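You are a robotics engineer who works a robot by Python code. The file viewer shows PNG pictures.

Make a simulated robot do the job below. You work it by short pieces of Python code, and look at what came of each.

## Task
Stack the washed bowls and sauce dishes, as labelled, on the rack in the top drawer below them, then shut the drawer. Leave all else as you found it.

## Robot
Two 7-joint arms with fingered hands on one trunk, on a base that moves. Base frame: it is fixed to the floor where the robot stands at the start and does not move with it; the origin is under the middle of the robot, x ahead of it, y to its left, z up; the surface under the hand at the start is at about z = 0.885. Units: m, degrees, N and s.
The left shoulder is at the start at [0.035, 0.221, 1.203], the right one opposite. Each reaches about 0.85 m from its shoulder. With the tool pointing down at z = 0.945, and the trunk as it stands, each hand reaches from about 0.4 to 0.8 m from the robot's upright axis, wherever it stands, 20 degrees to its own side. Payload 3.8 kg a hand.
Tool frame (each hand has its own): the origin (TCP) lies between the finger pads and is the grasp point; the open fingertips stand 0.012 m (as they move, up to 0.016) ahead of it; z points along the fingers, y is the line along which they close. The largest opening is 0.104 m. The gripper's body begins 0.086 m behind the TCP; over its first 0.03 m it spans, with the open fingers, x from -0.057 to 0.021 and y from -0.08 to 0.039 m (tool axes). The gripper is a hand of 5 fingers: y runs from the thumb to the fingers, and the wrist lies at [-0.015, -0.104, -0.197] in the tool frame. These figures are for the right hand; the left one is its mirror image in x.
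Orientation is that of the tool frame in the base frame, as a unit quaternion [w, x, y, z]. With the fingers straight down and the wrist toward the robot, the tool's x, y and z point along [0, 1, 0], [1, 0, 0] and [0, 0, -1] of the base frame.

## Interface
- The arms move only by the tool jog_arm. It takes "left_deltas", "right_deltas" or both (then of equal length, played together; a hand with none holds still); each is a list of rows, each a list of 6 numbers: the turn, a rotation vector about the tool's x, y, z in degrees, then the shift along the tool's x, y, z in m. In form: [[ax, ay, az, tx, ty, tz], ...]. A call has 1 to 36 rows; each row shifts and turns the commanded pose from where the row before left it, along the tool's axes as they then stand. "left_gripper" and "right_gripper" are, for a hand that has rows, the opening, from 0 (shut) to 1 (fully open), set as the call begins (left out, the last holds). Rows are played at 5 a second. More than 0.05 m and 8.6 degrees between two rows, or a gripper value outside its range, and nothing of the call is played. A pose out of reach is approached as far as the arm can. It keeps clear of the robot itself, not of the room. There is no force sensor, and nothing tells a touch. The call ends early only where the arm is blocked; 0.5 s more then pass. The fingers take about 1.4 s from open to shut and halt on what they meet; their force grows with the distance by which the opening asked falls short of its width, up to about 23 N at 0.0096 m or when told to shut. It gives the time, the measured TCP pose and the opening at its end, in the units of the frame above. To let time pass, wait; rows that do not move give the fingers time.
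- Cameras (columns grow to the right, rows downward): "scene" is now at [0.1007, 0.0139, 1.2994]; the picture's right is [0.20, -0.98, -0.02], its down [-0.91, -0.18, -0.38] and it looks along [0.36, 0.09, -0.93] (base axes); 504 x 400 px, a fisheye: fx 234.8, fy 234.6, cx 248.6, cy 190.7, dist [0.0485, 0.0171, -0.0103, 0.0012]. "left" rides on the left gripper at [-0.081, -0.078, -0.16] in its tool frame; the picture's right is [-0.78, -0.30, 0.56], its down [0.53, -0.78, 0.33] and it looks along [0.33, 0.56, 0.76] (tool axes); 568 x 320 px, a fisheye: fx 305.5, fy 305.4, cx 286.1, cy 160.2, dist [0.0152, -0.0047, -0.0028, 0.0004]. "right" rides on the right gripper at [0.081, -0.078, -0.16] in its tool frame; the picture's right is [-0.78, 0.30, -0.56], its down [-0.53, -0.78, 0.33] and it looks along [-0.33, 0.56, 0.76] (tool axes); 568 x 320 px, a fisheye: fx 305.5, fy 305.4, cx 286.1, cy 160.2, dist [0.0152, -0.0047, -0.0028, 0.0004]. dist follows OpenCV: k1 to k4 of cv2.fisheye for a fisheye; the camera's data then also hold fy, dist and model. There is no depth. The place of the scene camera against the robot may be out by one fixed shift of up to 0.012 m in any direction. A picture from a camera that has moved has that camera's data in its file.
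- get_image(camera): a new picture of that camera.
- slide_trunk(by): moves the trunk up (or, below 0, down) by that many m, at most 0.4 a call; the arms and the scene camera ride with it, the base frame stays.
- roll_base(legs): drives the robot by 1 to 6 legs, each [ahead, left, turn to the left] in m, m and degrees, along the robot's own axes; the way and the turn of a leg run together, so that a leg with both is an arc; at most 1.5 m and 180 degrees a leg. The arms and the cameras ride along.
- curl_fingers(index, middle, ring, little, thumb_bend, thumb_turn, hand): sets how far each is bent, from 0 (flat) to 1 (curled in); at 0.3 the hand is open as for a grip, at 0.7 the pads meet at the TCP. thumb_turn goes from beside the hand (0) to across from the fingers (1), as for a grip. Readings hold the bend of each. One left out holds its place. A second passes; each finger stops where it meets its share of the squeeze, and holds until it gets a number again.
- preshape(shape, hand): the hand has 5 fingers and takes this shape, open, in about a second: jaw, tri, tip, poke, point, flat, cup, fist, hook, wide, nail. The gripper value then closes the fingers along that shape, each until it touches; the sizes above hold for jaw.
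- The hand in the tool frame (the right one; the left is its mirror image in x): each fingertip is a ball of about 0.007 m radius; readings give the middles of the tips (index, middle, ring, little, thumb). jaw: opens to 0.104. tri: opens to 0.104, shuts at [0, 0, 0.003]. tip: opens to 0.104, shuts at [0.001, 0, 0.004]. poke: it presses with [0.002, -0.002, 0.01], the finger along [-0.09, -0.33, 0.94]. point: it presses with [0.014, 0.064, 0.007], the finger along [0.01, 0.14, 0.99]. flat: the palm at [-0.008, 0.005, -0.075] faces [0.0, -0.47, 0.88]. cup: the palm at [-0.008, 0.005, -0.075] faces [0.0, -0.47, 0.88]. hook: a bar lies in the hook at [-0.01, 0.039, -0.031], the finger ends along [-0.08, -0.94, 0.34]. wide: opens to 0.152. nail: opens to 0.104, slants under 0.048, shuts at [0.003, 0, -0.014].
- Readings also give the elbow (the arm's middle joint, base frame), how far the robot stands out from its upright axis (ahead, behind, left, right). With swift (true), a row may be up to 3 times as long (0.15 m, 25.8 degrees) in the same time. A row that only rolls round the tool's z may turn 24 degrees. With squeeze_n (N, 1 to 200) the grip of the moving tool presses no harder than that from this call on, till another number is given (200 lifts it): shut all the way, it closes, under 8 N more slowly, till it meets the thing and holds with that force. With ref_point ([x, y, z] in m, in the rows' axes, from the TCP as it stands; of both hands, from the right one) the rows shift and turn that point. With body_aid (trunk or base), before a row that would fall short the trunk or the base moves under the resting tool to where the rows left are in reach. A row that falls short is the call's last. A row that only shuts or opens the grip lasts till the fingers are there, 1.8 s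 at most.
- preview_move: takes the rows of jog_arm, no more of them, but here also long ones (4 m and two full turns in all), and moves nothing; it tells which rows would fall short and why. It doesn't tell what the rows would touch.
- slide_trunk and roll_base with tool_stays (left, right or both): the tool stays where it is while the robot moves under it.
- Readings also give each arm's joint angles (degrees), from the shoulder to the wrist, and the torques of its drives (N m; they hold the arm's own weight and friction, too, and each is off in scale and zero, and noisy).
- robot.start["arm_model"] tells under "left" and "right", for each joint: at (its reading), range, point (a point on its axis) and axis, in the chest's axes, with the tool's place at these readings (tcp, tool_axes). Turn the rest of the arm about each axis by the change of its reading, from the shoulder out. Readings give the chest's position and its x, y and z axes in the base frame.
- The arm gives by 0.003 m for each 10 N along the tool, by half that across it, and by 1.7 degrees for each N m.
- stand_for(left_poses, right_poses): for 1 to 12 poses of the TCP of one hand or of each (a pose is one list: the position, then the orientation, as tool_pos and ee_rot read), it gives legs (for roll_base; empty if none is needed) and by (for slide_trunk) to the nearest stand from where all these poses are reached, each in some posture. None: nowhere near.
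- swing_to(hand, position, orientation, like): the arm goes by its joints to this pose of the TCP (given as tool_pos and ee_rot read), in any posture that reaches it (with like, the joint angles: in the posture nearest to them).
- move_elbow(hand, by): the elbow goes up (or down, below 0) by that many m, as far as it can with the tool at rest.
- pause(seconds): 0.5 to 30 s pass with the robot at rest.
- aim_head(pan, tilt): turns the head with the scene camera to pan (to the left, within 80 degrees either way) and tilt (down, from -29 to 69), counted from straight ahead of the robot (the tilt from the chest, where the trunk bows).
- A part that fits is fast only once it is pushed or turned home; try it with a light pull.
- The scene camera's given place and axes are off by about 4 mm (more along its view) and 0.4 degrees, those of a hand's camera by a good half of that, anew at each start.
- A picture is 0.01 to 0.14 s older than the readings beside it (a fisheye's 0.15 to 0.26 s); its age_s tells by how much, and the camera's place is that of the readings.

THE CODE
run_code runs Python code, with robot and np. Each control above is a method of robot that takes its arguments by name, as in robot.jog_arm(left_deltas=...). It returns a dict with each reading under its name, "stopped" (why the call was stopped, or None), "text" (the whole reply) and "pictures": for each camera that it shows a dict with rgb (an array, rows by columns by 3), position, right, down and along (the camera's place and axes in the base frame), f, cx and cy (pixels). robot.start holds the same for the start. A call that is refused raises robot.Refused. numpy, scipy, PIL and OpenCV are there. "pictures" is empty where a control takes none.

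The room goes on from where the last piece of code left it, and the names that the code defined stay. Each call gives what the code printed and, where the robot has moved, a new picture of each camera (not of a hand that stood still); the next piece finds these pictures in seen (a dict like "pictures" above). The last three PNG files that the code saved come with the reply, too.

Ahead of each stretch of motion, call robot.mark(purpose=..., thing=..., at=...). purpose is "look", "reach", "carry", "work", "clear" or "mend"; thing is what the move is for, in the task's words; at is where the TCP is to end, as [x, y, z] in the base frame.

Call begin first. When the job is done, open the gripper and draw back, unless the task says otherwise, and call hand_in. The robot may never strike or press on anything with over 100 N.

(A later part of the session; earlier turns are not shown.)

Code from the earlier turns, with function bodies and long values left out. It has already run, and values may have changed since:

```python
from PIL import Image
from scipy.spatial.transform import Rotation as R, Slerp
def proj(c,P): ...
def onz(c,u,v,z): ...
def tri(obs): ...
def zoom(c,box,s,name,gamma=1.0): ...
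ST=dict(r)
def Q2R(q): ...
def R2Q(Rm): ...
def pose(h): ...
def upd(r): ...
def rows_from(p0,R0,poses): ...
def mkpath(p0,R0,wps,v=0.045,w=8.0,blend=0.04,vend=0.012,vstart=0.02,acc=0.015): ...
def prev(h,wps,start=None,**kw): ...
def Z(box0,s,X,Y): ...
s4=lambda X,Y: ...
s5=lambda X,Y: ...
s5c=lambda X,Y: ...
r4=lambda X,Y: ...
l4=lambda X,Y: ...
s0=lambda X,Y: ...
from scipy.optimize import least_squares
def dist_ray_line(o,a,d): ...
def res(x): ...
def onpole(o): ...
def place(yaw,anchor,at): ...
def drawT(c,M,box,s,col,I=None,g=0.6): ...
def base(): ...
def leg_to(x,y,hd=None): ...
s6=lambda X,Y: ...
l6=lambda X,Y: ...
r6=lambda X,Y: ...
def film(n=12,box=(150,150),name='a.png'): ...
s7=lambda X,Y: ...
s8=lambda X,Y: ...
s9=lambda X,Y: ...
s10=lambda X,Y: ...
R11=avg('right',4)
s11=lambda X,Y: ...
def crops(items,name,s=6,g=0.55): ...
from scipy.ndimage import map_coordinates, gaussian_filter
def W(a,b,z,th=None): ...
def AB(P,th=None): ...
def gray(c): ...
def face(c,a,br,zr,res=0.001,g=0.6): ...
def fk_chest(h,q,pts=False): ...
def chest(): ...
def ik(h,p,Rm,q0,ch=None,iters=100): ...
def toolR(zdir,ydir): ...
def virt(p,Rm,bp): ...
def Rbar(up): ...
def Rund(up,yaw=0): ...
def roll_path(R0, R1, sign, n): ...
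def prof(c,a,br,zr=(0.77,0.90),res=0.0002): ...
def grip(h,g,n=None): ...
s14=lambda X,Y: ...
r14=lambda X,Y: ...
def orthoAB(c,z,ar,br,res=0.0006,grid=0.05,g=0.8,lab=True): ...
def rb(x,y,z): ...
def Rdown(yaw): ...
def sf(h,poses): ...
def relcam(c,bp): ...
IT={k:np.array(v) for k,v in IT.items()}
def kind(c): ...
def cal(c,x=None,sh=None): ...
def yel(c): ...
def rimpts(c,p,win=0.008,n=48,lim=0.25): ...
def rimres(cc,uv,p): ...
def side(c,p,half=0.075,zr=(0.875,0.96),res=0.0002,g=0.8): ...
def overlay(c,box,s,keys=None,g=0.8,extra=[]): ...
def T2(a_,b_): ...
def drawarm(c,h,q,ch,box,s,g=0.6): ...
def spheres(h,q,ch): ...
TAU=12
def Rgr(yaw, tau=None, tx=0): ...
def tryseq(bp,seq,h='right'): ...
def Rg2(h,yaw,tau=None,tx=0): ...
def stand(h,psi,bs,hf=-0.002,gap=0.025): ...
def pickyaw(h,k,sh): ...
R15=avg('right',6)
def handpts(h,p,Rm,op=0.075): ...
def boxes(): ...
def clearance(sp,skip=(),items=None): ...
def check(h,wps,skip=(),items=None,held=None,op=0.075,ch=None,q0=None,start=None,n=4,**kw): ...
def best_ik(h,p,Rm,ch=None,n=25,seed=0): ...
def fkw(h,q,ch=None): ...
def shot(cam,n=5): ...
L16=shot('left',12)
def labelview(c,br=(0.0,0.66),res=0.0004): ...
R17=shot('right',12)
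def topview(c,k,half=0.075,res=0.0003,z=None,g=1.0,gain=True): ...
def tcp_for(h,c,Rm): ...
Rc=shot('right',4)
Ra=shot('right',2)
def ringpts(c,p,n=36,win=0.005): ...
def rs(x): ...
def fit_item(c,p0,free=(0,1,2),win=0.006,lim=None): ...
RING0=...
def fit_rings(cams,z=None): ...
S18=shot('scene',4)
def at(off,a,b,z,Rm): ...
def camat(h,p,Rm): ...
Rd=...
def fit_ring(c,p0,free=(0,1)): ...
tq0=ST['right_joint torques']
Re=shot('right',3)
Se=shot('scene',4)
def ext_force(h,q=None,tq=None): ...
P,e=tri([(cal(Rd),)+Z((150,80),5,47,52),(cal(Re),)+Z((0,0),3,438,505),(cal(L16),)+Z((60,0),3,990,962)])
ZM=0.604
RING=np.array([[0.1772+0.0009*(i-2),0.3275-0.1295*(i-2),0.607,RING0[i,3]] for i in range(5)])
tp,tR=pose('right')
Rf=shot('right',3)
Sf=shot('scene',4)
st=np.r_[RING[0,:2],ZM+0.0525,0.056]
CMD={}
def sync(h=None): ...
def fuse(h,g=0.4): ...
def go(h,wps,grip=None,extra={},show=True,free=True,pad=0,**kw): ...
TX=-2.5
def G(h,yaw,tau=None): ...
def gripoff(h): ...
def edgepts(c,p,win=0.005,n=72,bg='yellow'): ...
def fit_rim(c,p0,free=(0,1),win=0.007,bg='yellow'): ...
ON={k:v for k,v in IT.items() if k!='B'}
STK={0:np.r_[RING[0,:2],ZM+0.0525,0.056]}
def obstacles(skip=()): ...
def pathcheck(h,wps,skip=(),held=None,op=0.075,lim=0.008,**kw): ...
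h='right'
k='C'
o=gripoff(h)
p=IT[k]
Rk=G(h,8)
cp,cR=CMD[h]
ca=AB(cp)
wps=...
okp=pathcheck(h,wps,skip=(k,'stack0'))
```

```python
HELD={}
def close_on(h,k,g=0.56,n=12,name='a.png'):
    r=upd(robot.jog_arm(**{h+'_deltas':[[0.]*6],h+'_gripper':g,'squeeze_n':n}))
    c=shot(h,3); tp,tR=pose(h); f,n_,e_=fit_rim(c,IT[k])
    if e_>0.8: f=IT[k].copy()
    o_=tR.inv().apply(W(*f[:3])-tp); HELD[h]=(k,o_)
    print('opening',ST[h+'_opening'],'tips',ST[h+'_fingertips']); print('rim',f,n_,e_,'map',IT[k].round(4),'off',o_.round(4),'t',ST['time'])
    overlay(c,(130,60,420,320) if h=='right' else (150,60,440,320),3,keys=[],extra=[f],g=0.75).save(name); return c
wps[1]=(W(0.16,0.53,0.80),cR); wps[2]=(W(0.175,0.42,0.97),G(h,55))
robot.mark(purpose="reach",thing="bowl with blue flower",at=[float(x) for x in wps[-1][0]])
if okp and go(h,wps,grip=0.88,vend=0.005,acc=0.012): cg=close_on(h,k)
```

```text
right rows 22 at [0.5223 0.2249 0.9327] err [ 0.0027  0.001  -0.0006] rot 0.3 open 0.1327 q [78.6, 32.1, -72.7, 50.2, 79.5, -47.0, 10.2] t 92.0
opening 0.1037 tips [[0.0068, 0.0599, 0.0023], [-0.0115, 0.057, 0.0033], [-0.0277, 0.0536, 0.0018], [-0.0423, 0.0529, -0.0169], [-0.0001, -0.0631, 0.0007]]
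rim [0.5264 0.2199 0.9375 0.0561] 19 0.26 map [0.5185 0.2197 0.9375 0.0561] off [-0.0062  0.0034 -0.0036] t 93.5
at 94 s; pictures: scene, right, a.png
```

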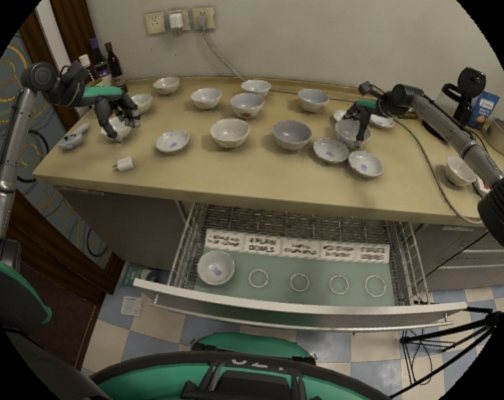

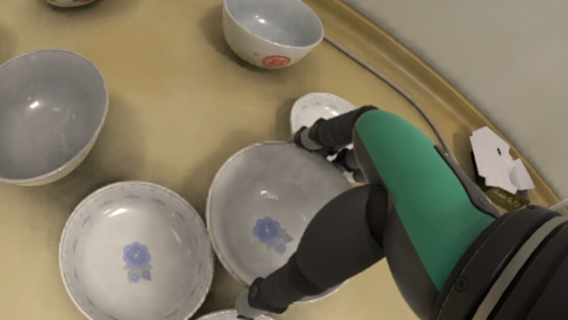

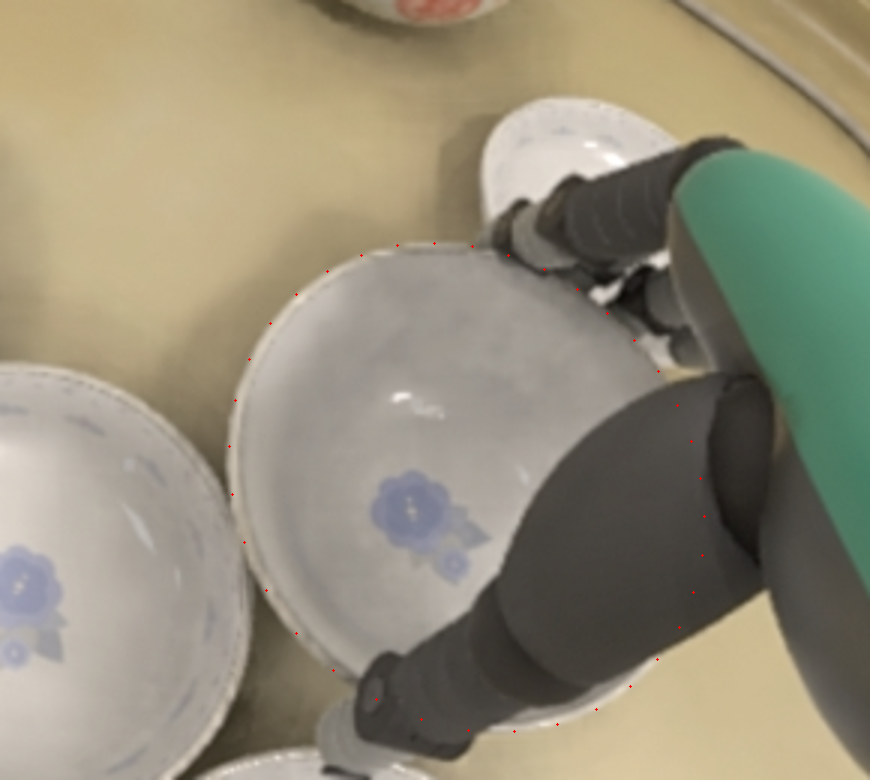

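```python
c=shot(h,4)
print('D2',IT['D2'].round(4),fit_rim(c,IT['D2']),'GREY',fit_rim(c,np.r_[0.4795,0.4045,0.9375,0.056]),'STAMP',IT['STAMP'].round(4),fit_rim(c,IT['STAMP']))
f=fit_rim(c,IT['C']+[0.005,0,0,0]); f3=fit_rim(c,f[0],(0,1,2)); print(f,f3)
tp,tR=pose(h); print(tR.inv().apply(W(*f3[0][:3])-tp).round(4))
IT['GREY'][:2]=[0.4795,0.4045]
overlay(c,(0,0,400,320),4,keys=['D2','GREY','STAMP','D3'],extra=[f3[0]],g=0.75).save('a.png')
```

```text
D2 [0.4554 0.2925 0.9075 0.0509] (array([0.4562, 0.2915, 0.9075, 0.0509]), 31, 0.2) GREY (array([0.4818, 0.4057, 0.9375, 0.056 ]), 28, 0.14) STAMP [0.7079 0.329  0.9435 0.0568] (array([0.7089, 0.3296, 0.9435, 0.0568]), 17, 0.11)
(array([0.5266, 0.2199, 0.9375, 0.0561]), 18, 0.25) (array([0.5262, 0.2198, 0.938 , 0.0561]), 19, 0.25)
[-0.0062  0.0032 -0.0041]
at 94 s; pictures: a.png
```

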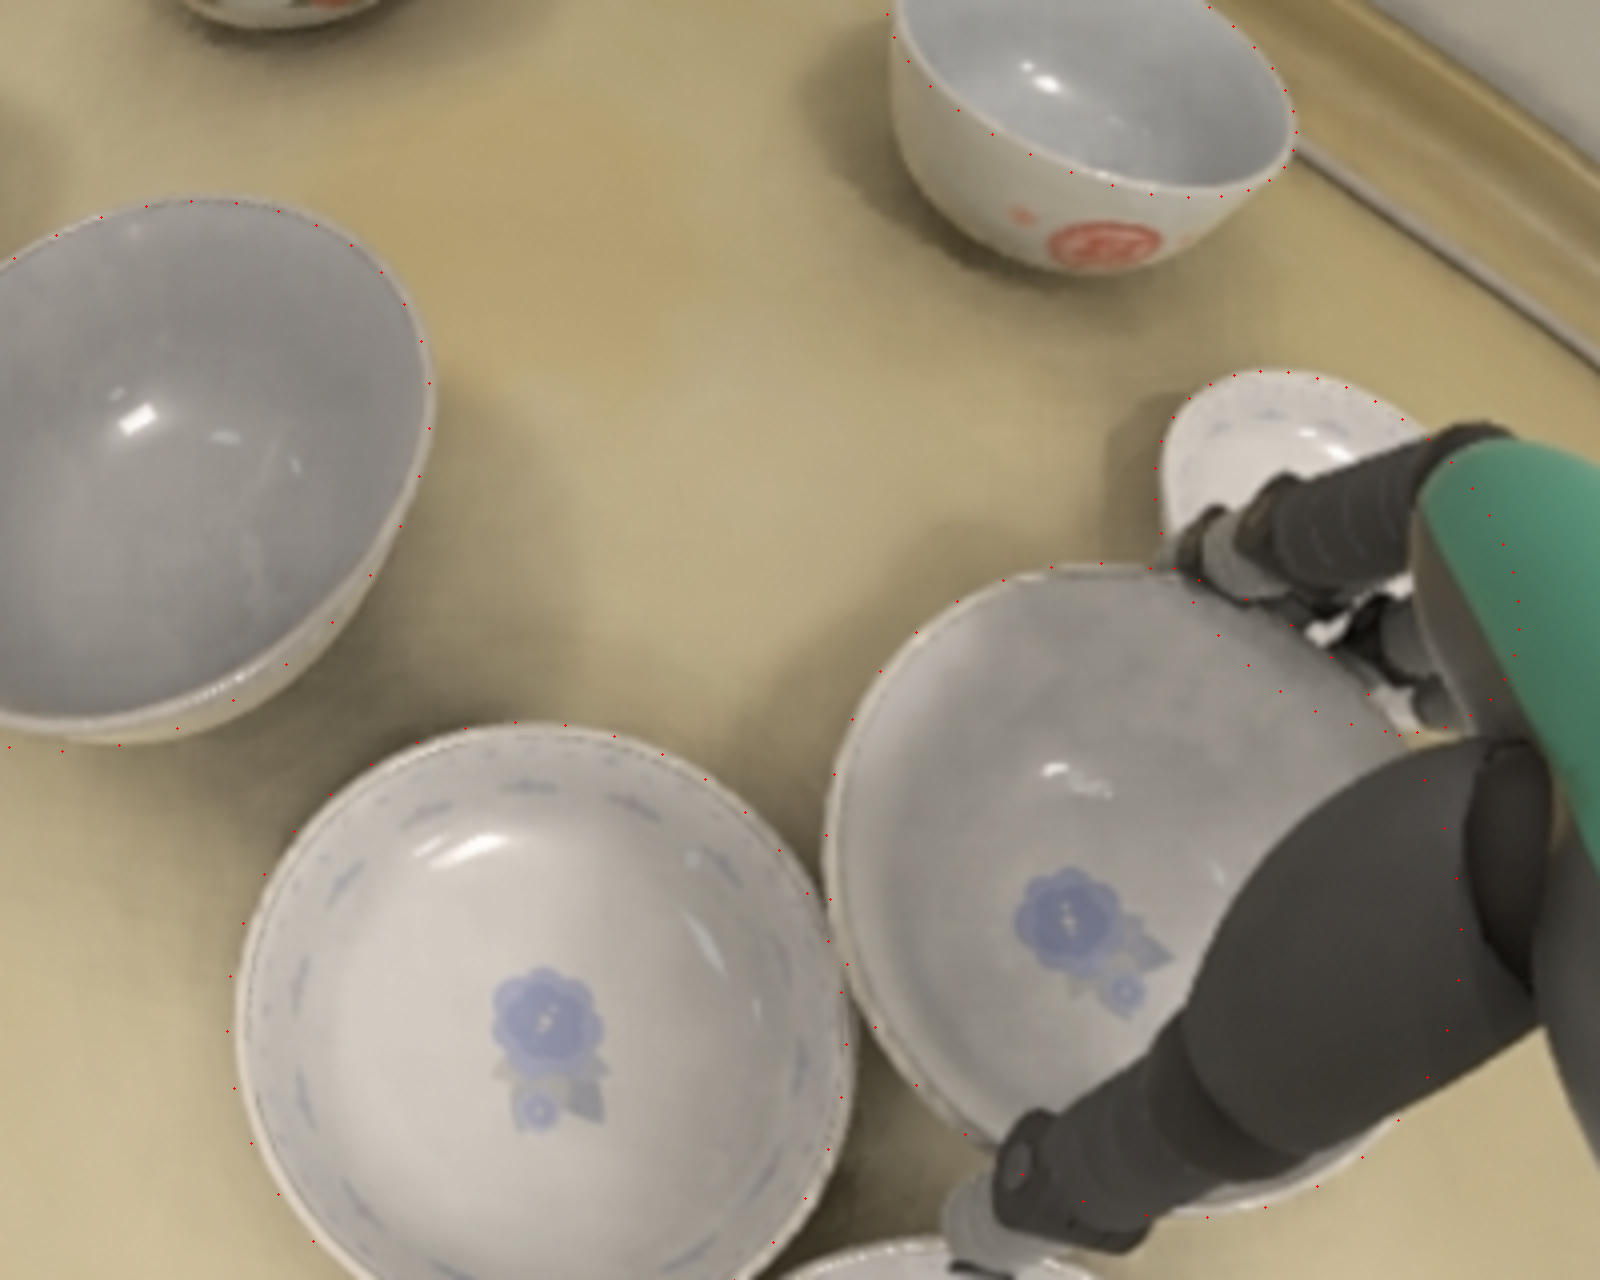

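```python
c=shot('scene',3); Image.fromarray(c['rgb']).resize((1008,800),Image.BICUBIC).save('a.png')
c2=shot('right',3); Image.fromarray(c2['rgb']).resize((1136,640),Image.BICUBIC).save('b.png')
print(ST['text'])
```

```text
time: 93.5
left_tool_pos: [0.2694, 0.7906, 1.0432]
left_ee_rot: [0.071, 0.751, 0.652, -0.075]
left_opening: 0.044
left_shape: jaw
left_bend: [0.53, 0.53, 0.54, 0.53, 0.53, 1.0]
left_fingertips: [[-0.0068, 0.0278, 0.0042], [0.0111, 0.0281, 0.0037], [0.0275, 0.0296, 0.0004], [0.0417, 0.0315, -0.0122], [0.0004, -0.0298, 0.0035]]
left_joint angles: [26.9, 50.8, 5.4, 108.5, 65.9, -88.6, 9.7]
left_joint torques: [9.33, 9.21, 6.66, 3.32, 0.18, 0.8, 0.09]
left_elbow: [-0.1002, 0.8884, 1.0458]
right_tool_pos: [0.5127, 0.247, 0.9351]
right_ee_rot: [-0.067, 0.638, 0.763, 0.084]
right_opening: 0.1037
right_shape: wide
right_bend: [0.29, 0.32, 0.34, 0.36, 0.33, 0.97]
right_fingertips: [[0.0068, 0.0599, 0.0023], [-0.0115, 0.057, 0.0033], [-0.0277, 0.0536, 0.0018], [-0.0423, 0.0529, -0.0169], [-0.0001, -0.0631, 0.0007]]
right_joint angles: [78.8, 32.0, -72.6, 50.0, 79.7, -47.2, 10.2]
right_joint torques: [17.31, 1.55, 6.06, 1.48, -0.04, 0.52, -0.13]
right_elbow: [0.0938, 0.0912, 1.1433]
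right joints allow a turn about the tool's z of: [70.0, -20.0]
trunk travel left (down, up): [-0.277, 0.179]
robot x, y, heading: [-0.2093, 0.4341, 2.4]
stands out: [0.792, 0.378, 0.522, 0.42]
chest position: [-0.2178, 0.4338, 1.2066]
chest axes: [[0.9957, 0.0395, -0.084], [-0.0397, 0.9992, -0.0002], [0.084, 0.0036, 0.9965]]
head pan, tilt: [7.9, 45.0]
at 94 s; pictures: a.png, b.png
```

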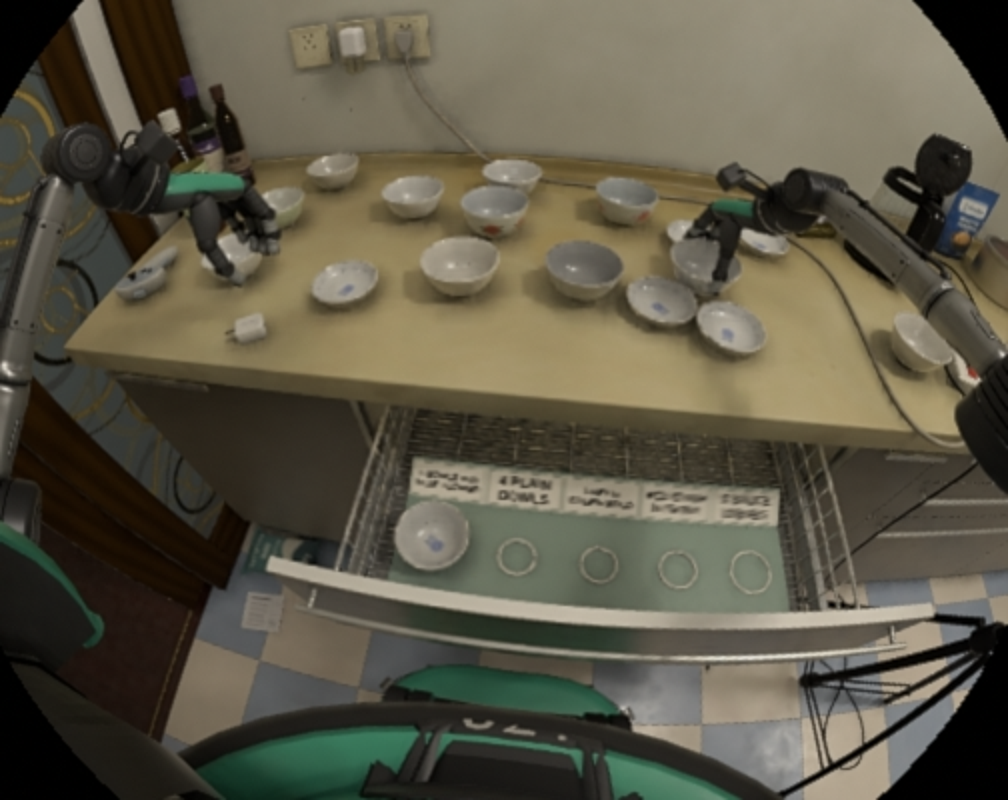

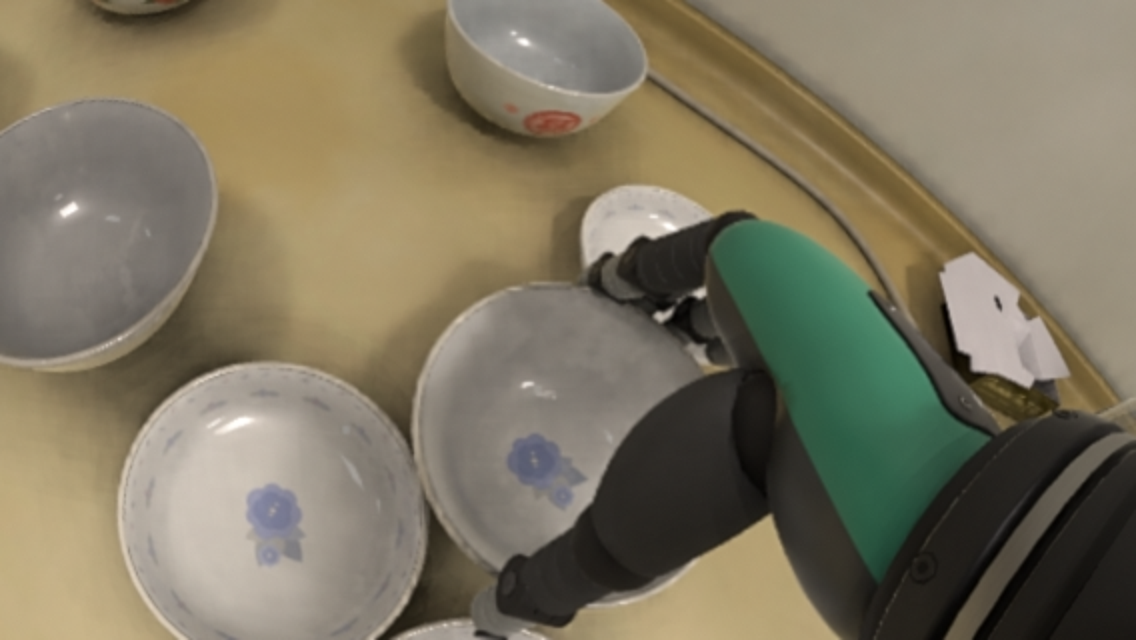

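```python
print(RING, TAU, TX)
def carry_wps(h,idx,yaw,top,hover=0.05,zl=1.0,via=[],aslot=0.163,ctr=None,off=None,zs=0.93,vlift=0.03):
    k,o=HELD[h]; o=o if off is None else off
    p0,R0=CMD[h]; c0=AB(p0+R0.apply(o)); Rp=G(h,yaw); ctr=RING[idx][:2] if ctr is None else ctr
    w=[(at(o,c0[0],c0[1],zl,R0),R0,vlift)]+list(via)
    w+=[(at(o,aslot+0.035,ctr[1],zl-0.005,Rp),Rp)]
    w+=[(at(o,aslot,ctr[1],zs-0.04,Rp),Rp)]
    w+=[(at(o,aslot,ctr[1],0.80,Rp),Rp)]
    w+=[(at(o,ctr[0],ctr[1],top+hover,Rp),Rp,0.03)]
    return w
HELD['right']=('C',np.array([-0.0055,0.0025,-0.004]))
w=carry_wps('right',0,60,STK[0][2],hover=0.06,ctr=STK[0][:2])
print(pathcheck('right',w,skip=('C','stack0'),held=(HELD['right'][1],0.056,0.0525),op=0.062))
print(len(mkpath(*CMD['right'],w)))
```

```text
[[0.1754 0.5865 0.607  0.0285]
 [0.1763 0.457  0.607  0.0285]
 [0.1772 0.3275 0.607  0.0285]
 [0.1781 0.198  0.607  0.03  ]
 [0.179  0.0685 0.607  0.036 ]] 12 -2.5
every row is in reach ([('GREY', (0.008, 49, 6)), ('counter', (0.017, 48, 0)), ('D2', (0.018, 53, 0)), ('D1', (0.028, 54, 0))], np.float64(0.0), array([ 58.,  15., -98.,  83.,  51., -29.,  24.]))
True
22
at 94 s; pictures: scene
```

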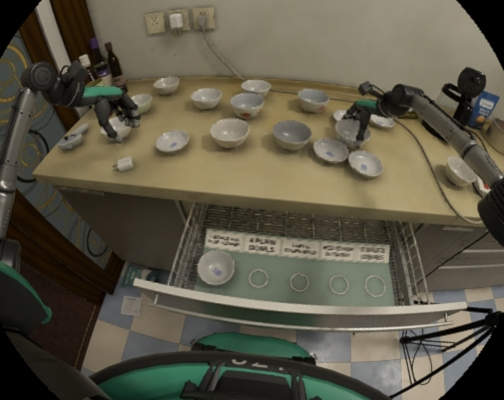

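```python
w=carry_wps('right',0,60,STK[0][2],hover=0.06,ctr=STK[0][:2],zl=1.008)
print(pathcheck('right',w,skip=('C','stack0'),held=(HELD['right'][1],0.056,0.0525),op=0.062))
fin=at(HELD['right'][1],STK[0][0],STK[0][1],STK[0][2]+0.017,G('right',60))
robot.mark(purpose='carry',thing='bowl with blue flower',at=[float(x) for x in fin])
ON.pop('C',None)
ok=go('right',w)
c=shot('right',3); tp,tR=pose('right'); pr=np.r_[AB(tp+tR.apply(HELD['right'][1])),0.056]
f,n_,e_=fit_rim(c,pr,bg='green'); print(pr.round(4),f,n_,e_, tR.inv().apply(W(*f[:3])-tp).round(4))
overlay(c,(0,0,568,320),2,keys=[],extra=[pr,STK[0]],g=0.75).save('a.png')
s=shot('scene',3); overlay(s,(150,200,300,330),7,keys=[],extra=[pr,STK[0]],g=0.75).save('b.png')
```

```text
every row is in reach ([('GREY', (0.015, 49, 6)), ('counter', (0.017, 48, 0)), ('D2', (0.018, 53, 0)), ('D1', (0.028, 54, 0))], np.float64(0.0), array([ 58.,  15., -98.,  83.,  51., -29.,  24.]))
True
right rows 23 at [0.1671 0.5883 0.7143] err [-0.0017  0.0007  0.0007] rot 0.2 open 0.0853 q [58.7, 15.4, -99.0, 84.2, 50.7, -29.5, 25.0] t 98.7
[0.1737 0.5872 0.7172 0.056 ] [0.17371088 0.58718341 0.71716153 0.056     ] 2 9 [-0.0055  0.0025 -0.004 ]
at 99 s; pictures: scene, right, a.png, b.png
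```

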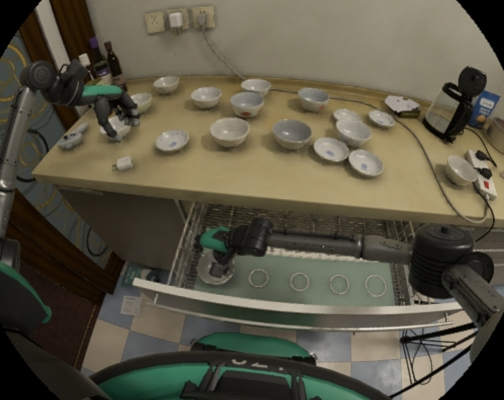

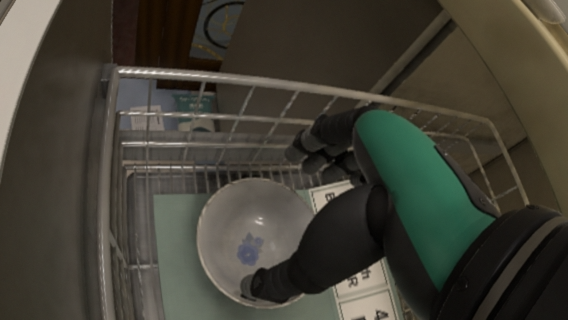

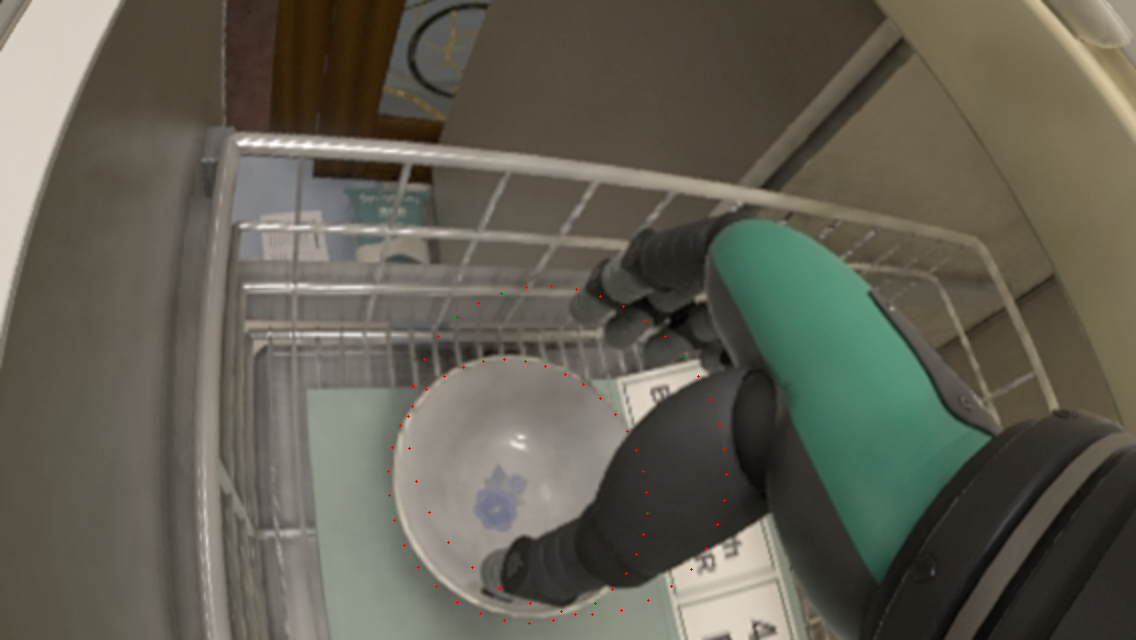

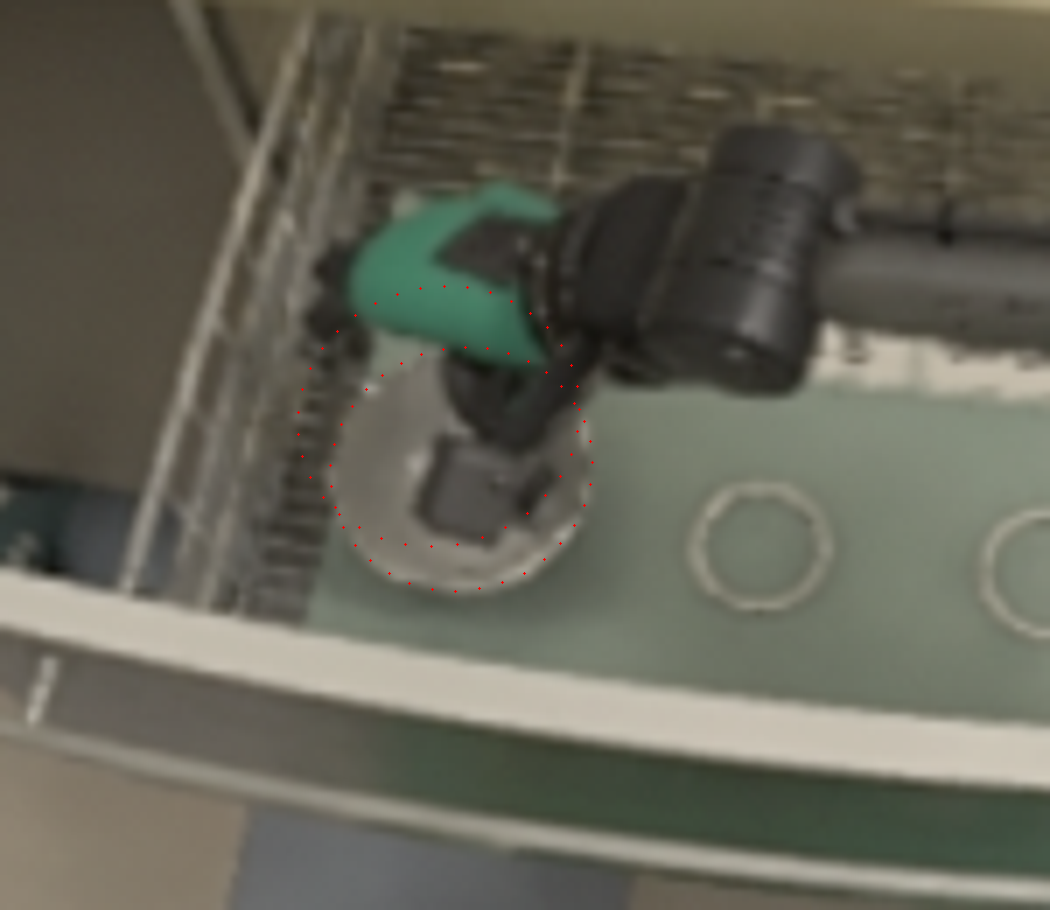

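```python
ON['C']=IT['C']; HELD.pop('right',None)
s=shot('scene',6)
I=overlay(s,(290,80,410,190),9,keys=['C','D1','D2','D3','D4','STAMP'],g=0.9); I.save('a.png')
I2=overlay(c if False else s,(290,80,410,190),9,keys=[],g=0.9); I2.save('b.png')
for k in ['C','D1','D2','D3','D4','GREY','STAMP','E','A']:
    print(k,IT[k].round(4),fit_rim(s,IT[k]))
print(ST['right_fingertips'],ST['right_bend'])
```

```text
C [0.5185 0.2197 0.9375 0.0561] (array([0.5258, 0.2184, 0.9375, 0.0561]), 27, 0.12)
D1 [0.4158 0.1951 0.9075 0.0513] (array([0.4156, 0.1929, 0.9075, 0.0513]), 28, 0.11)
D2 [0.4554 0.2925 0.9075 0.0509] (array([0.4537, 0.2908, 0.9075, 0.0509]), 25, 0.08)
D3 [0.6439 0.2084 0.9075 0.0512] (array([0.6422, 0.2077, 0.9075, 0.0512]), 32, 0.16)
D4 [0.677  0.0706 0.9075 0.0514] (array([0.674 , 0.0703, 0.9075, 0.0514]), 27, 0.18)
GREY [0.4795 0.4045 0.9375 0.056 ] (array([0.4803, 0.4047, 0.9375, 0.056 ]), 22, 0.12)
STAMP [0.7079 0.329  0.9435 0.0568] (array([0.7052, 0.329 , 0.9435, 0.0568]), 27, 0.08)
E [0.4665 0.5808 0.9375 0.0561] (array([0.4649, 0.5784, 0.9375, 0.0561]), 39, 0.12)
A [ 0.4246 -0.1379  0.9375  0.0558] (array([ 0.422 , -0.1371,  0.9375,  0.0558]), 15, 0.06)
[[0.0067, 0.0482, 0.0037], [-0.0109, 0.0491, 0.0041], [-0.028, 0.0502, -0.0004], [-0.0428, 0.0491, -0.0149], [-0.0002, -0.0501, 0.0031]] [0.38, 0.38, 0.37, 0.38, 0.37, 0.98]
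at 99 s; pictures: a.png, b.png
```

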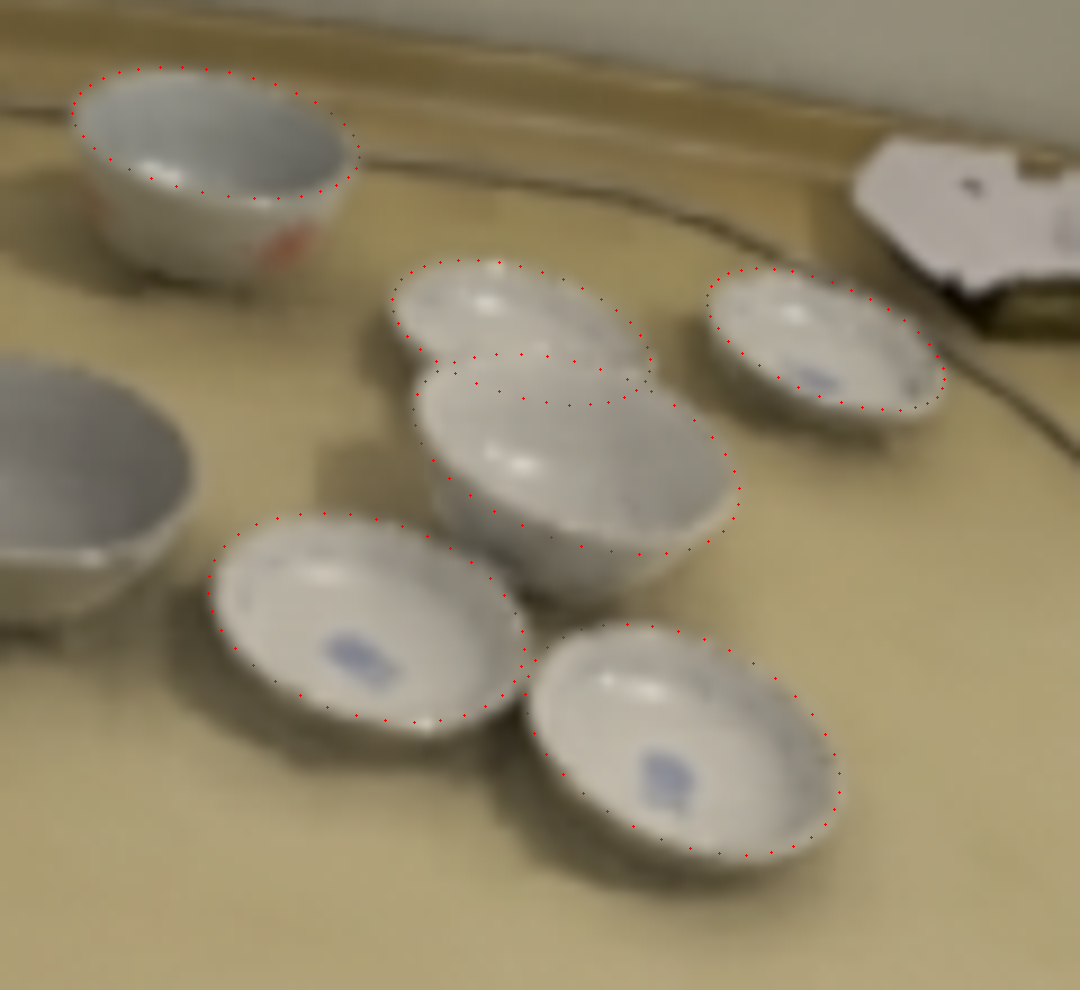

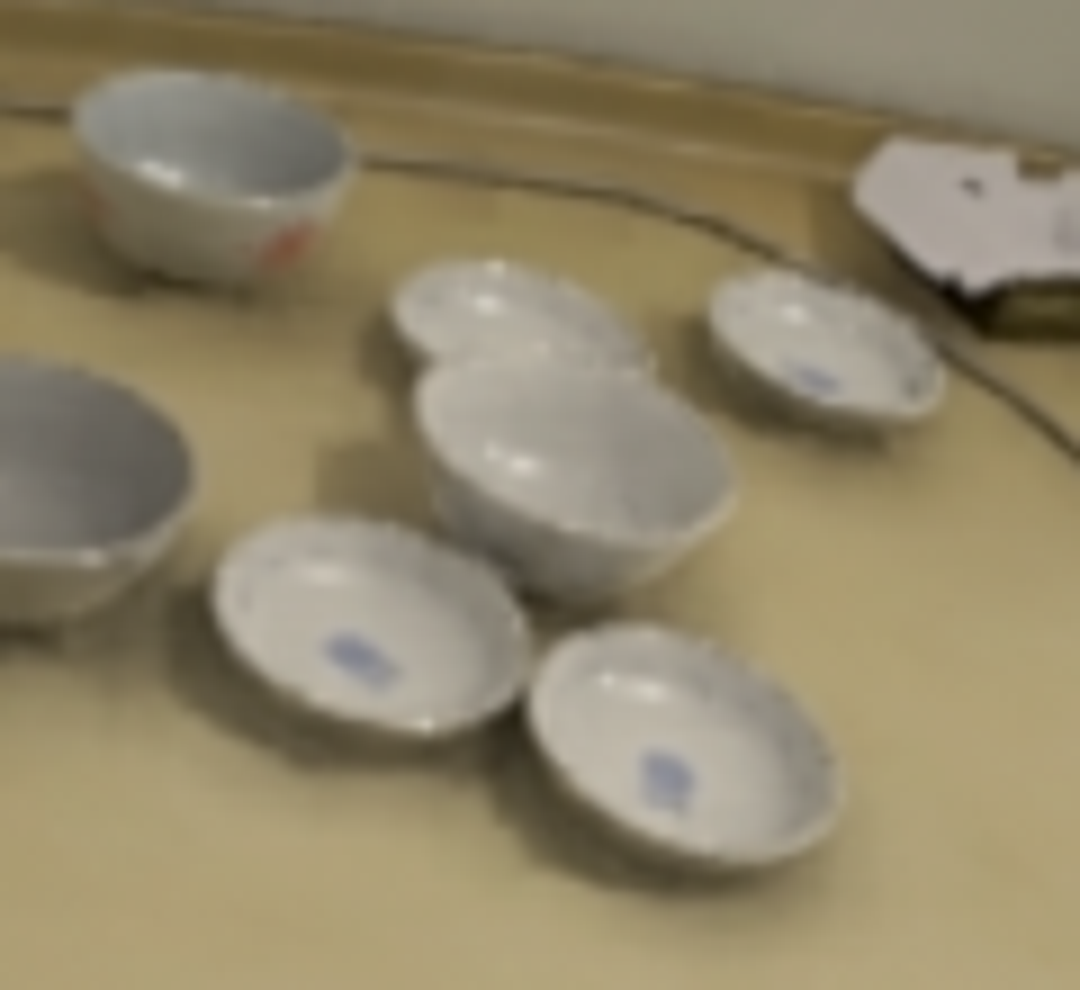

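```python
IT['C']=np.array([0.5272,0.2193,0.9375,0.056]); ON['C']=IT['C']
def gripoff(h,k=None):
    dish=(k is not None and k.startswith('D'))
    return np.array([-0.002 if h=='right' else 0.002,-0.0015,-0.009 if dish else -0.012])
def out_wps(h,aslot=0.16,up=0.045,zs=0.90):
    p0,R0=CMD[h]; c=AB(p0); w=[]
    if up: w+=[(p0+[0,0,up],R0,0.03)]
    z=max(0.80,c[2]+up+0.03)
    w+=[(W(aslot-0.006,c[1],z),R0),(W(aslot-0.006,c[1],zs),R0),(W(aslot+0.03,c[1],0.995),R0)]
    return w
def pick_wps(h,k,yaw,tau=None,zh=0.06,via=[]):
    Rm=G(h,yaw,tau); o=gripoff(h,k); p=IT[k]
    return list(via)+[(at(o,p[0],p[1],max(p[2]+zh,0.995),Rm),Rm),(at(o,p[0],p[1],p[2]+0.02,Rm),Rm,0.03),(at(o,p[0],p[1],p[2],Rm),Rm,0.012)]
w=out_wps('right',up=0)+pick_wps('right','C',8)
print(pathcheck('right',w,skip=('C',),op=0.075))
def tipz(h):
    p,Rm=pose(h); return (p+Rm.apply(np.array(ST[h+'_fingertips'])))[:,2].round(4)
T=np.array([[0.0068, 0.0599, 0.0023], [-0.0115, 0.057, 0.0033], [-0.0277, 0.0536, 0.0018], [-0.0423, 0.0529, -0.0169], [-0.0001, -0.0631, 0.0007]])
print('old',(np.array([0.5127, 0.247, 0.9351])+Q2R([-0.067, 0.638, 0.763, 0.084]).apply(T))[:,2].round(4))
print('new',(w[-1][0]+w[-1][1].apply(T))[:,2].round(4))
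```

```text
every row is in reach ([('D1', (0.003, 29, 21)), ('D3', (0.006, 17, 21)), ('D2', (0.02, 29, 21)), ('railL', (0.023, 13, 0))], np.float64(0.0002), array([ 79.,  30., -74.,  45.,  82., -46.,   7.]))
False
old [0.9368 0.9319 0.9298 0.945  0.9317]
new [0.928  0.9231 0.921  0.9362 0.9229]
at 99 s; pictures: scene
```

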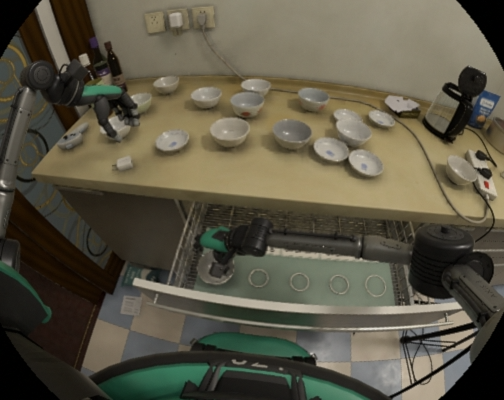

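```python
robot.mark(purpose='mend',thing='bowl with blue flower',at=[float(x) for x in w[-1][0]])
ok=go('right',w,grip=0.88)
if ok:
    c=close_on('right','C',g=0.6,n=15); print(tipz('right'), ST['right_bend'])
```

```text
right rows 22 at [0.5289 0.2253 0.927 ] err [0.0003 0.0013 0.0007] rot 0.3 open 0.1326 q [78.9, 29.8, -72.3, 46.2, 80.2, -46.9, 8.2] t 103.5
opening 0.1073 tips [[0.0074, 0.0604, 0.0019], [-0.0113, 0.0554, 0.004], [-0.0282, 0.0517, 0.0002], [-0.0426, 0.0514, -0.0157], [0.0024, -0.0612, 0.0004]]
rim [0.5319 0.217  0.9375 0.056 ] 18 0.21 map [0.5272 0.2193 0.9375 0.056 ] off [-0.0071  0.0034 -0.0101] t 104.9
[0.9314 0.9251 0.9251 0.9376 0.9264] [0.28, 0.33, 0.36, 0.36, 0.38, 1.0]
at 105 s; pictures: scene, right, a.png
```

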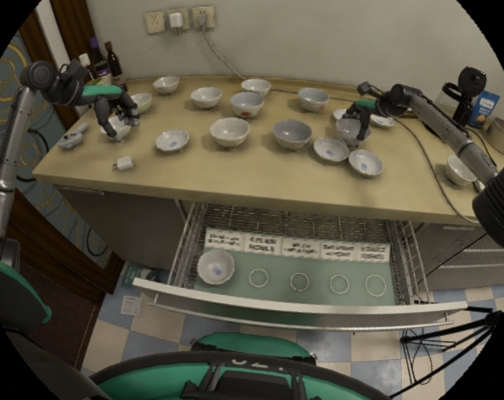

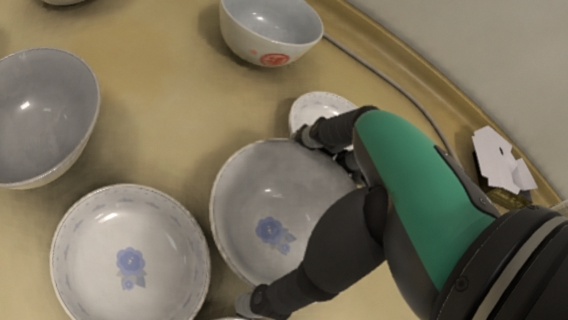

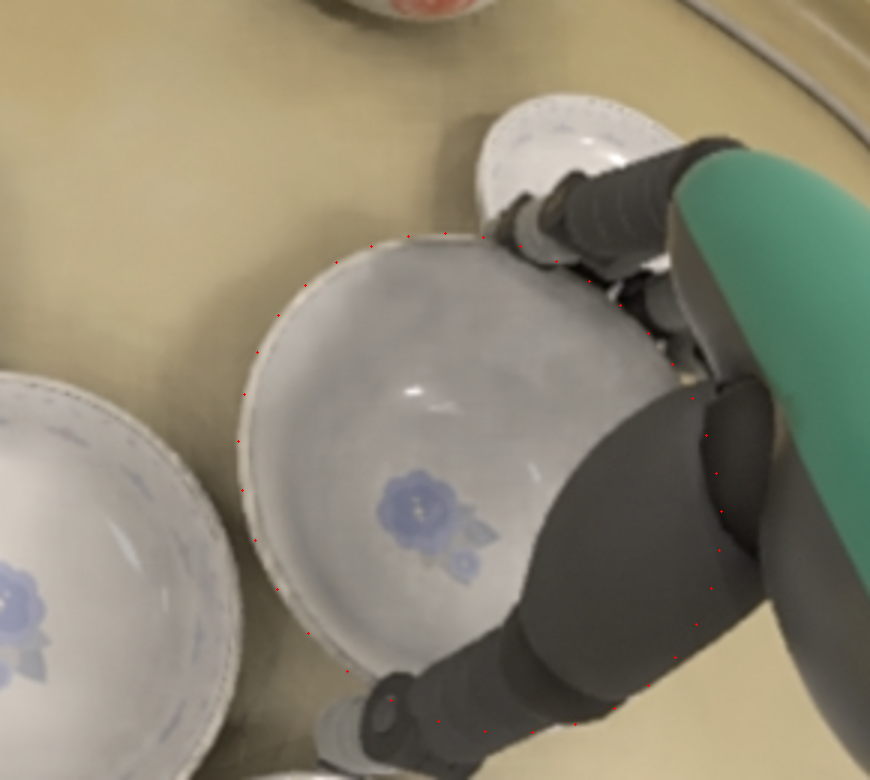

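```python
def lift(h,zl=1.008,v=0.03):
    k,o=HELD[h]; p0,R0=CMD[h]; c0=AB(p0+R0.apply(o)); op0=ST[h+'_opening']; t0=np.array(ST[h+'_fingertips'])
    ok=go(h,[(p0+[0,0,0.012],R0,0.008),(p0+[0,0,zl-c0[2]],R0,v)],vend=0.03,free=False)
    t1=np.array(ST[h+'_fingertips']); print('tips',t1.tolist())
    held=(t1[0,1]-t1[4,1])>(t0[0,1]-t0[4,1])-0.007
    if held: ON.pop(k,None)
    return ok and held
def carry_wps(h,idx,yaw,top,hover=0.05,zl=1.008,via=[],aslot=0.163,ctr=None,zs=0.93,tau=None):
    k,o=HELD[h]; Rp=G(h,yaw,tau); ctr=RING[idx][:2] if ctr is None else ctr
    return list(via)+[(at(o,aslot+0.035,ctr[1],zl-0.005,Rp),Rp),(at(o,aslot,ctr[1],zs-0.04,Rp),Rp),(at(o,aslot,ctr[1],0.80,Rp),Rp),(at(o,ctr[0],ctr[1],top+hover,Rp),Rp,0.03)]
def look_held(h,idx,name='a.png'):
    c=shot(h,3); tp,tR=pose(h); k,o=HELD[h]; pr=np.r_[AB(tp+tR.apply(o)),IT[k][3]]
    overlay(c,(130,60,420,320) if h=='right' else (150,60,440,320),3,keys=[],extra=[pr,STK[idx] if idx in STK else RING[idx]],g=0.7).save(name); print('held at',pr.round(4)); return c,pr
HELD['right']=('C',np.array([-0.006,0.001,-0.0105]))
fin=at(HELD['right'][1],STK[0][0],STK[0][1],STK[0][2]+0.017,G('right',60))
robot.mark(purpose='carry',thing='bowl with blue flower',at=[float(x) for x in fin])
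if lift('right'):
    cl=shot('right',2); tp,tR=pose('right'); pr=np.r_[AB(tp+tR.apply(HELD['right'][1])),0.056]
    f,n_,e_=fit_rim(cl,pr,free=(0,1,2)); print('lifted',pr.round(4),f,n_,e_,tR.inv().apply(W(*f[:3])-tp).round(4))
    f,n_,e_=fit_rim(cl,pr); print('lifted',f,n_,e_,tR.inv().apply(W(*f[:3])-tp).round(4))
    overlay(cl,(130,60,420,320),3,keys=[],extra=[pr],g=0.7).save('b.png')
    w=carry_wps('right',0,60,STK[0][2],hover=0.06,ctr=STK[0][:2])
    if pathcheck('right',w,skip=('stack0',),held=(HELD['right'][1],0.056,0.0525),op=0.062):
        go('right',w); c,pr=look_held('right',0); print(ST['right_fingertips'])
```

```text
right rows 5 at [0.5304 0.2241 0.9981] err [ 0.0017 -0.0004 -0.0008] rot 0.2 open 0.1084 q [85.5, 31.4, -72.4, 48.7, 80.9, -53.6, 10.5] t 106.4
tips [[0.0069, 0.0603, 0.0021], [-0.0113, 0.0554, 0.004], [-0.0275, 0.052, -0.0004], [-0.0426, 0.0514, -0.0157], [-0.0002, -0.0595, -0.0001]]
lifted [0.5321 0.2162 1.0072 0.056 ] [0.5303 0.2157 1.0059 0.056 ] 18 0.25 [-0.0065 -0.0009 -0.0094]
lifted [0.5296 0.2156 1.0072 0.056 ] 20 0.26 [-0.0062 -0.0015 -0.0107]
every row is in reach ([('GREY', (0.014, 49, 4)), ('railL', (0.03, 13, 19)), ('counter', (0.033, 26, 16)), ('panel', (0.038, 0, 20))], np.float64(0.0), array([  58.,   15., -100.,   82.,   50.,  -28.,   25.]))
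right rows 21 at [0.1687 0.5901 0.7078] err [0.0006 0.     0.0004] rot 0.5 open 0.106 q [58.8, 14.5, -100.2, 82.1, 51.8, -27.5, 24.4] t 111.2
held at [0.176  0.5865 0.7168 0.056 ]
[[0.0058, 0.0468, 0.0062], [-0.0109, 0.0589, 0.005], [-0.0282, 0.0534, 0.0012], [-0.0426, 0.0514, -0.0157], [0.0002, -0.0578, 0.0008]]
at 111 s; pictures: scene, right, b.png, a.png
```

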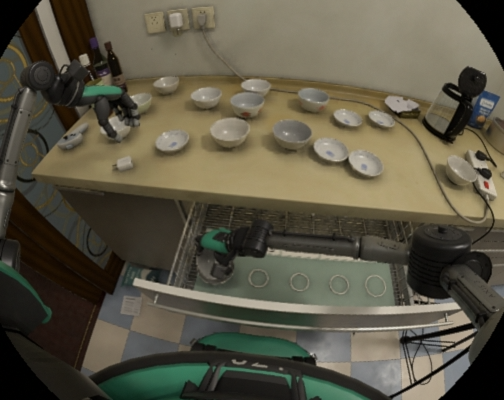

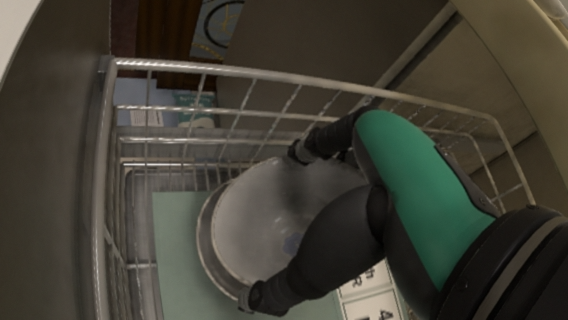

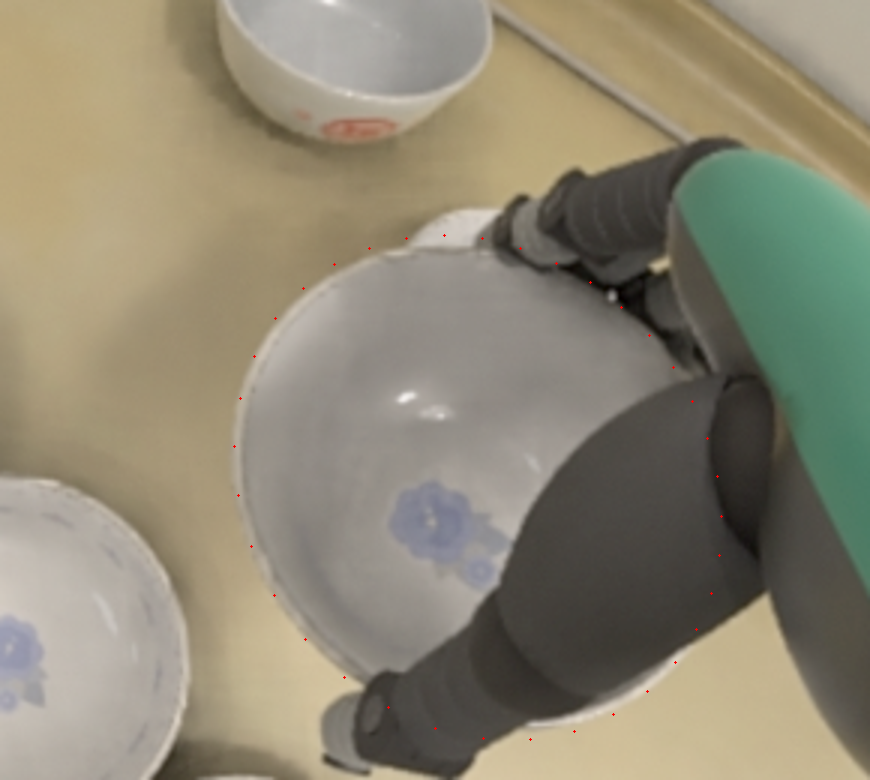

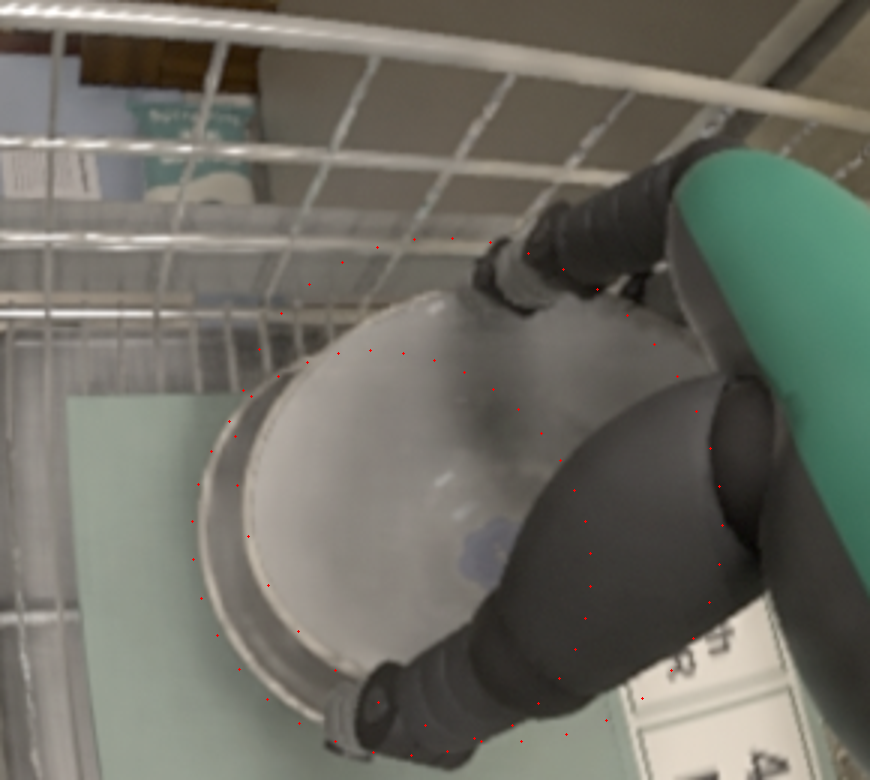

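```python
c=shot('right',8); zoom(c,(180,130,390,320),5,'a.png',0.7)
s=shot('scene',8); zoom(s,(180,215,260,300),12,'b.png',0.7)
print(ST['right_bend'],ST['right_fingertips'],tipz('right'))
```

```text
[0.36, 0.31, 0.35, 0.36, 0.38, 0.97] [[0.0058, 0.0468, 0.0062], [-0.0109, 0.0589, 0.005], [-0.0282, 0.0534, 0.0012], [-0.0426, 0.0514, -0.0157], [0.0002, -0.0578, 0.0008]] [0.7051 0.7033 0.703  0.7164 0.7044]
at 111 s; pictures: a.png, b.png
```

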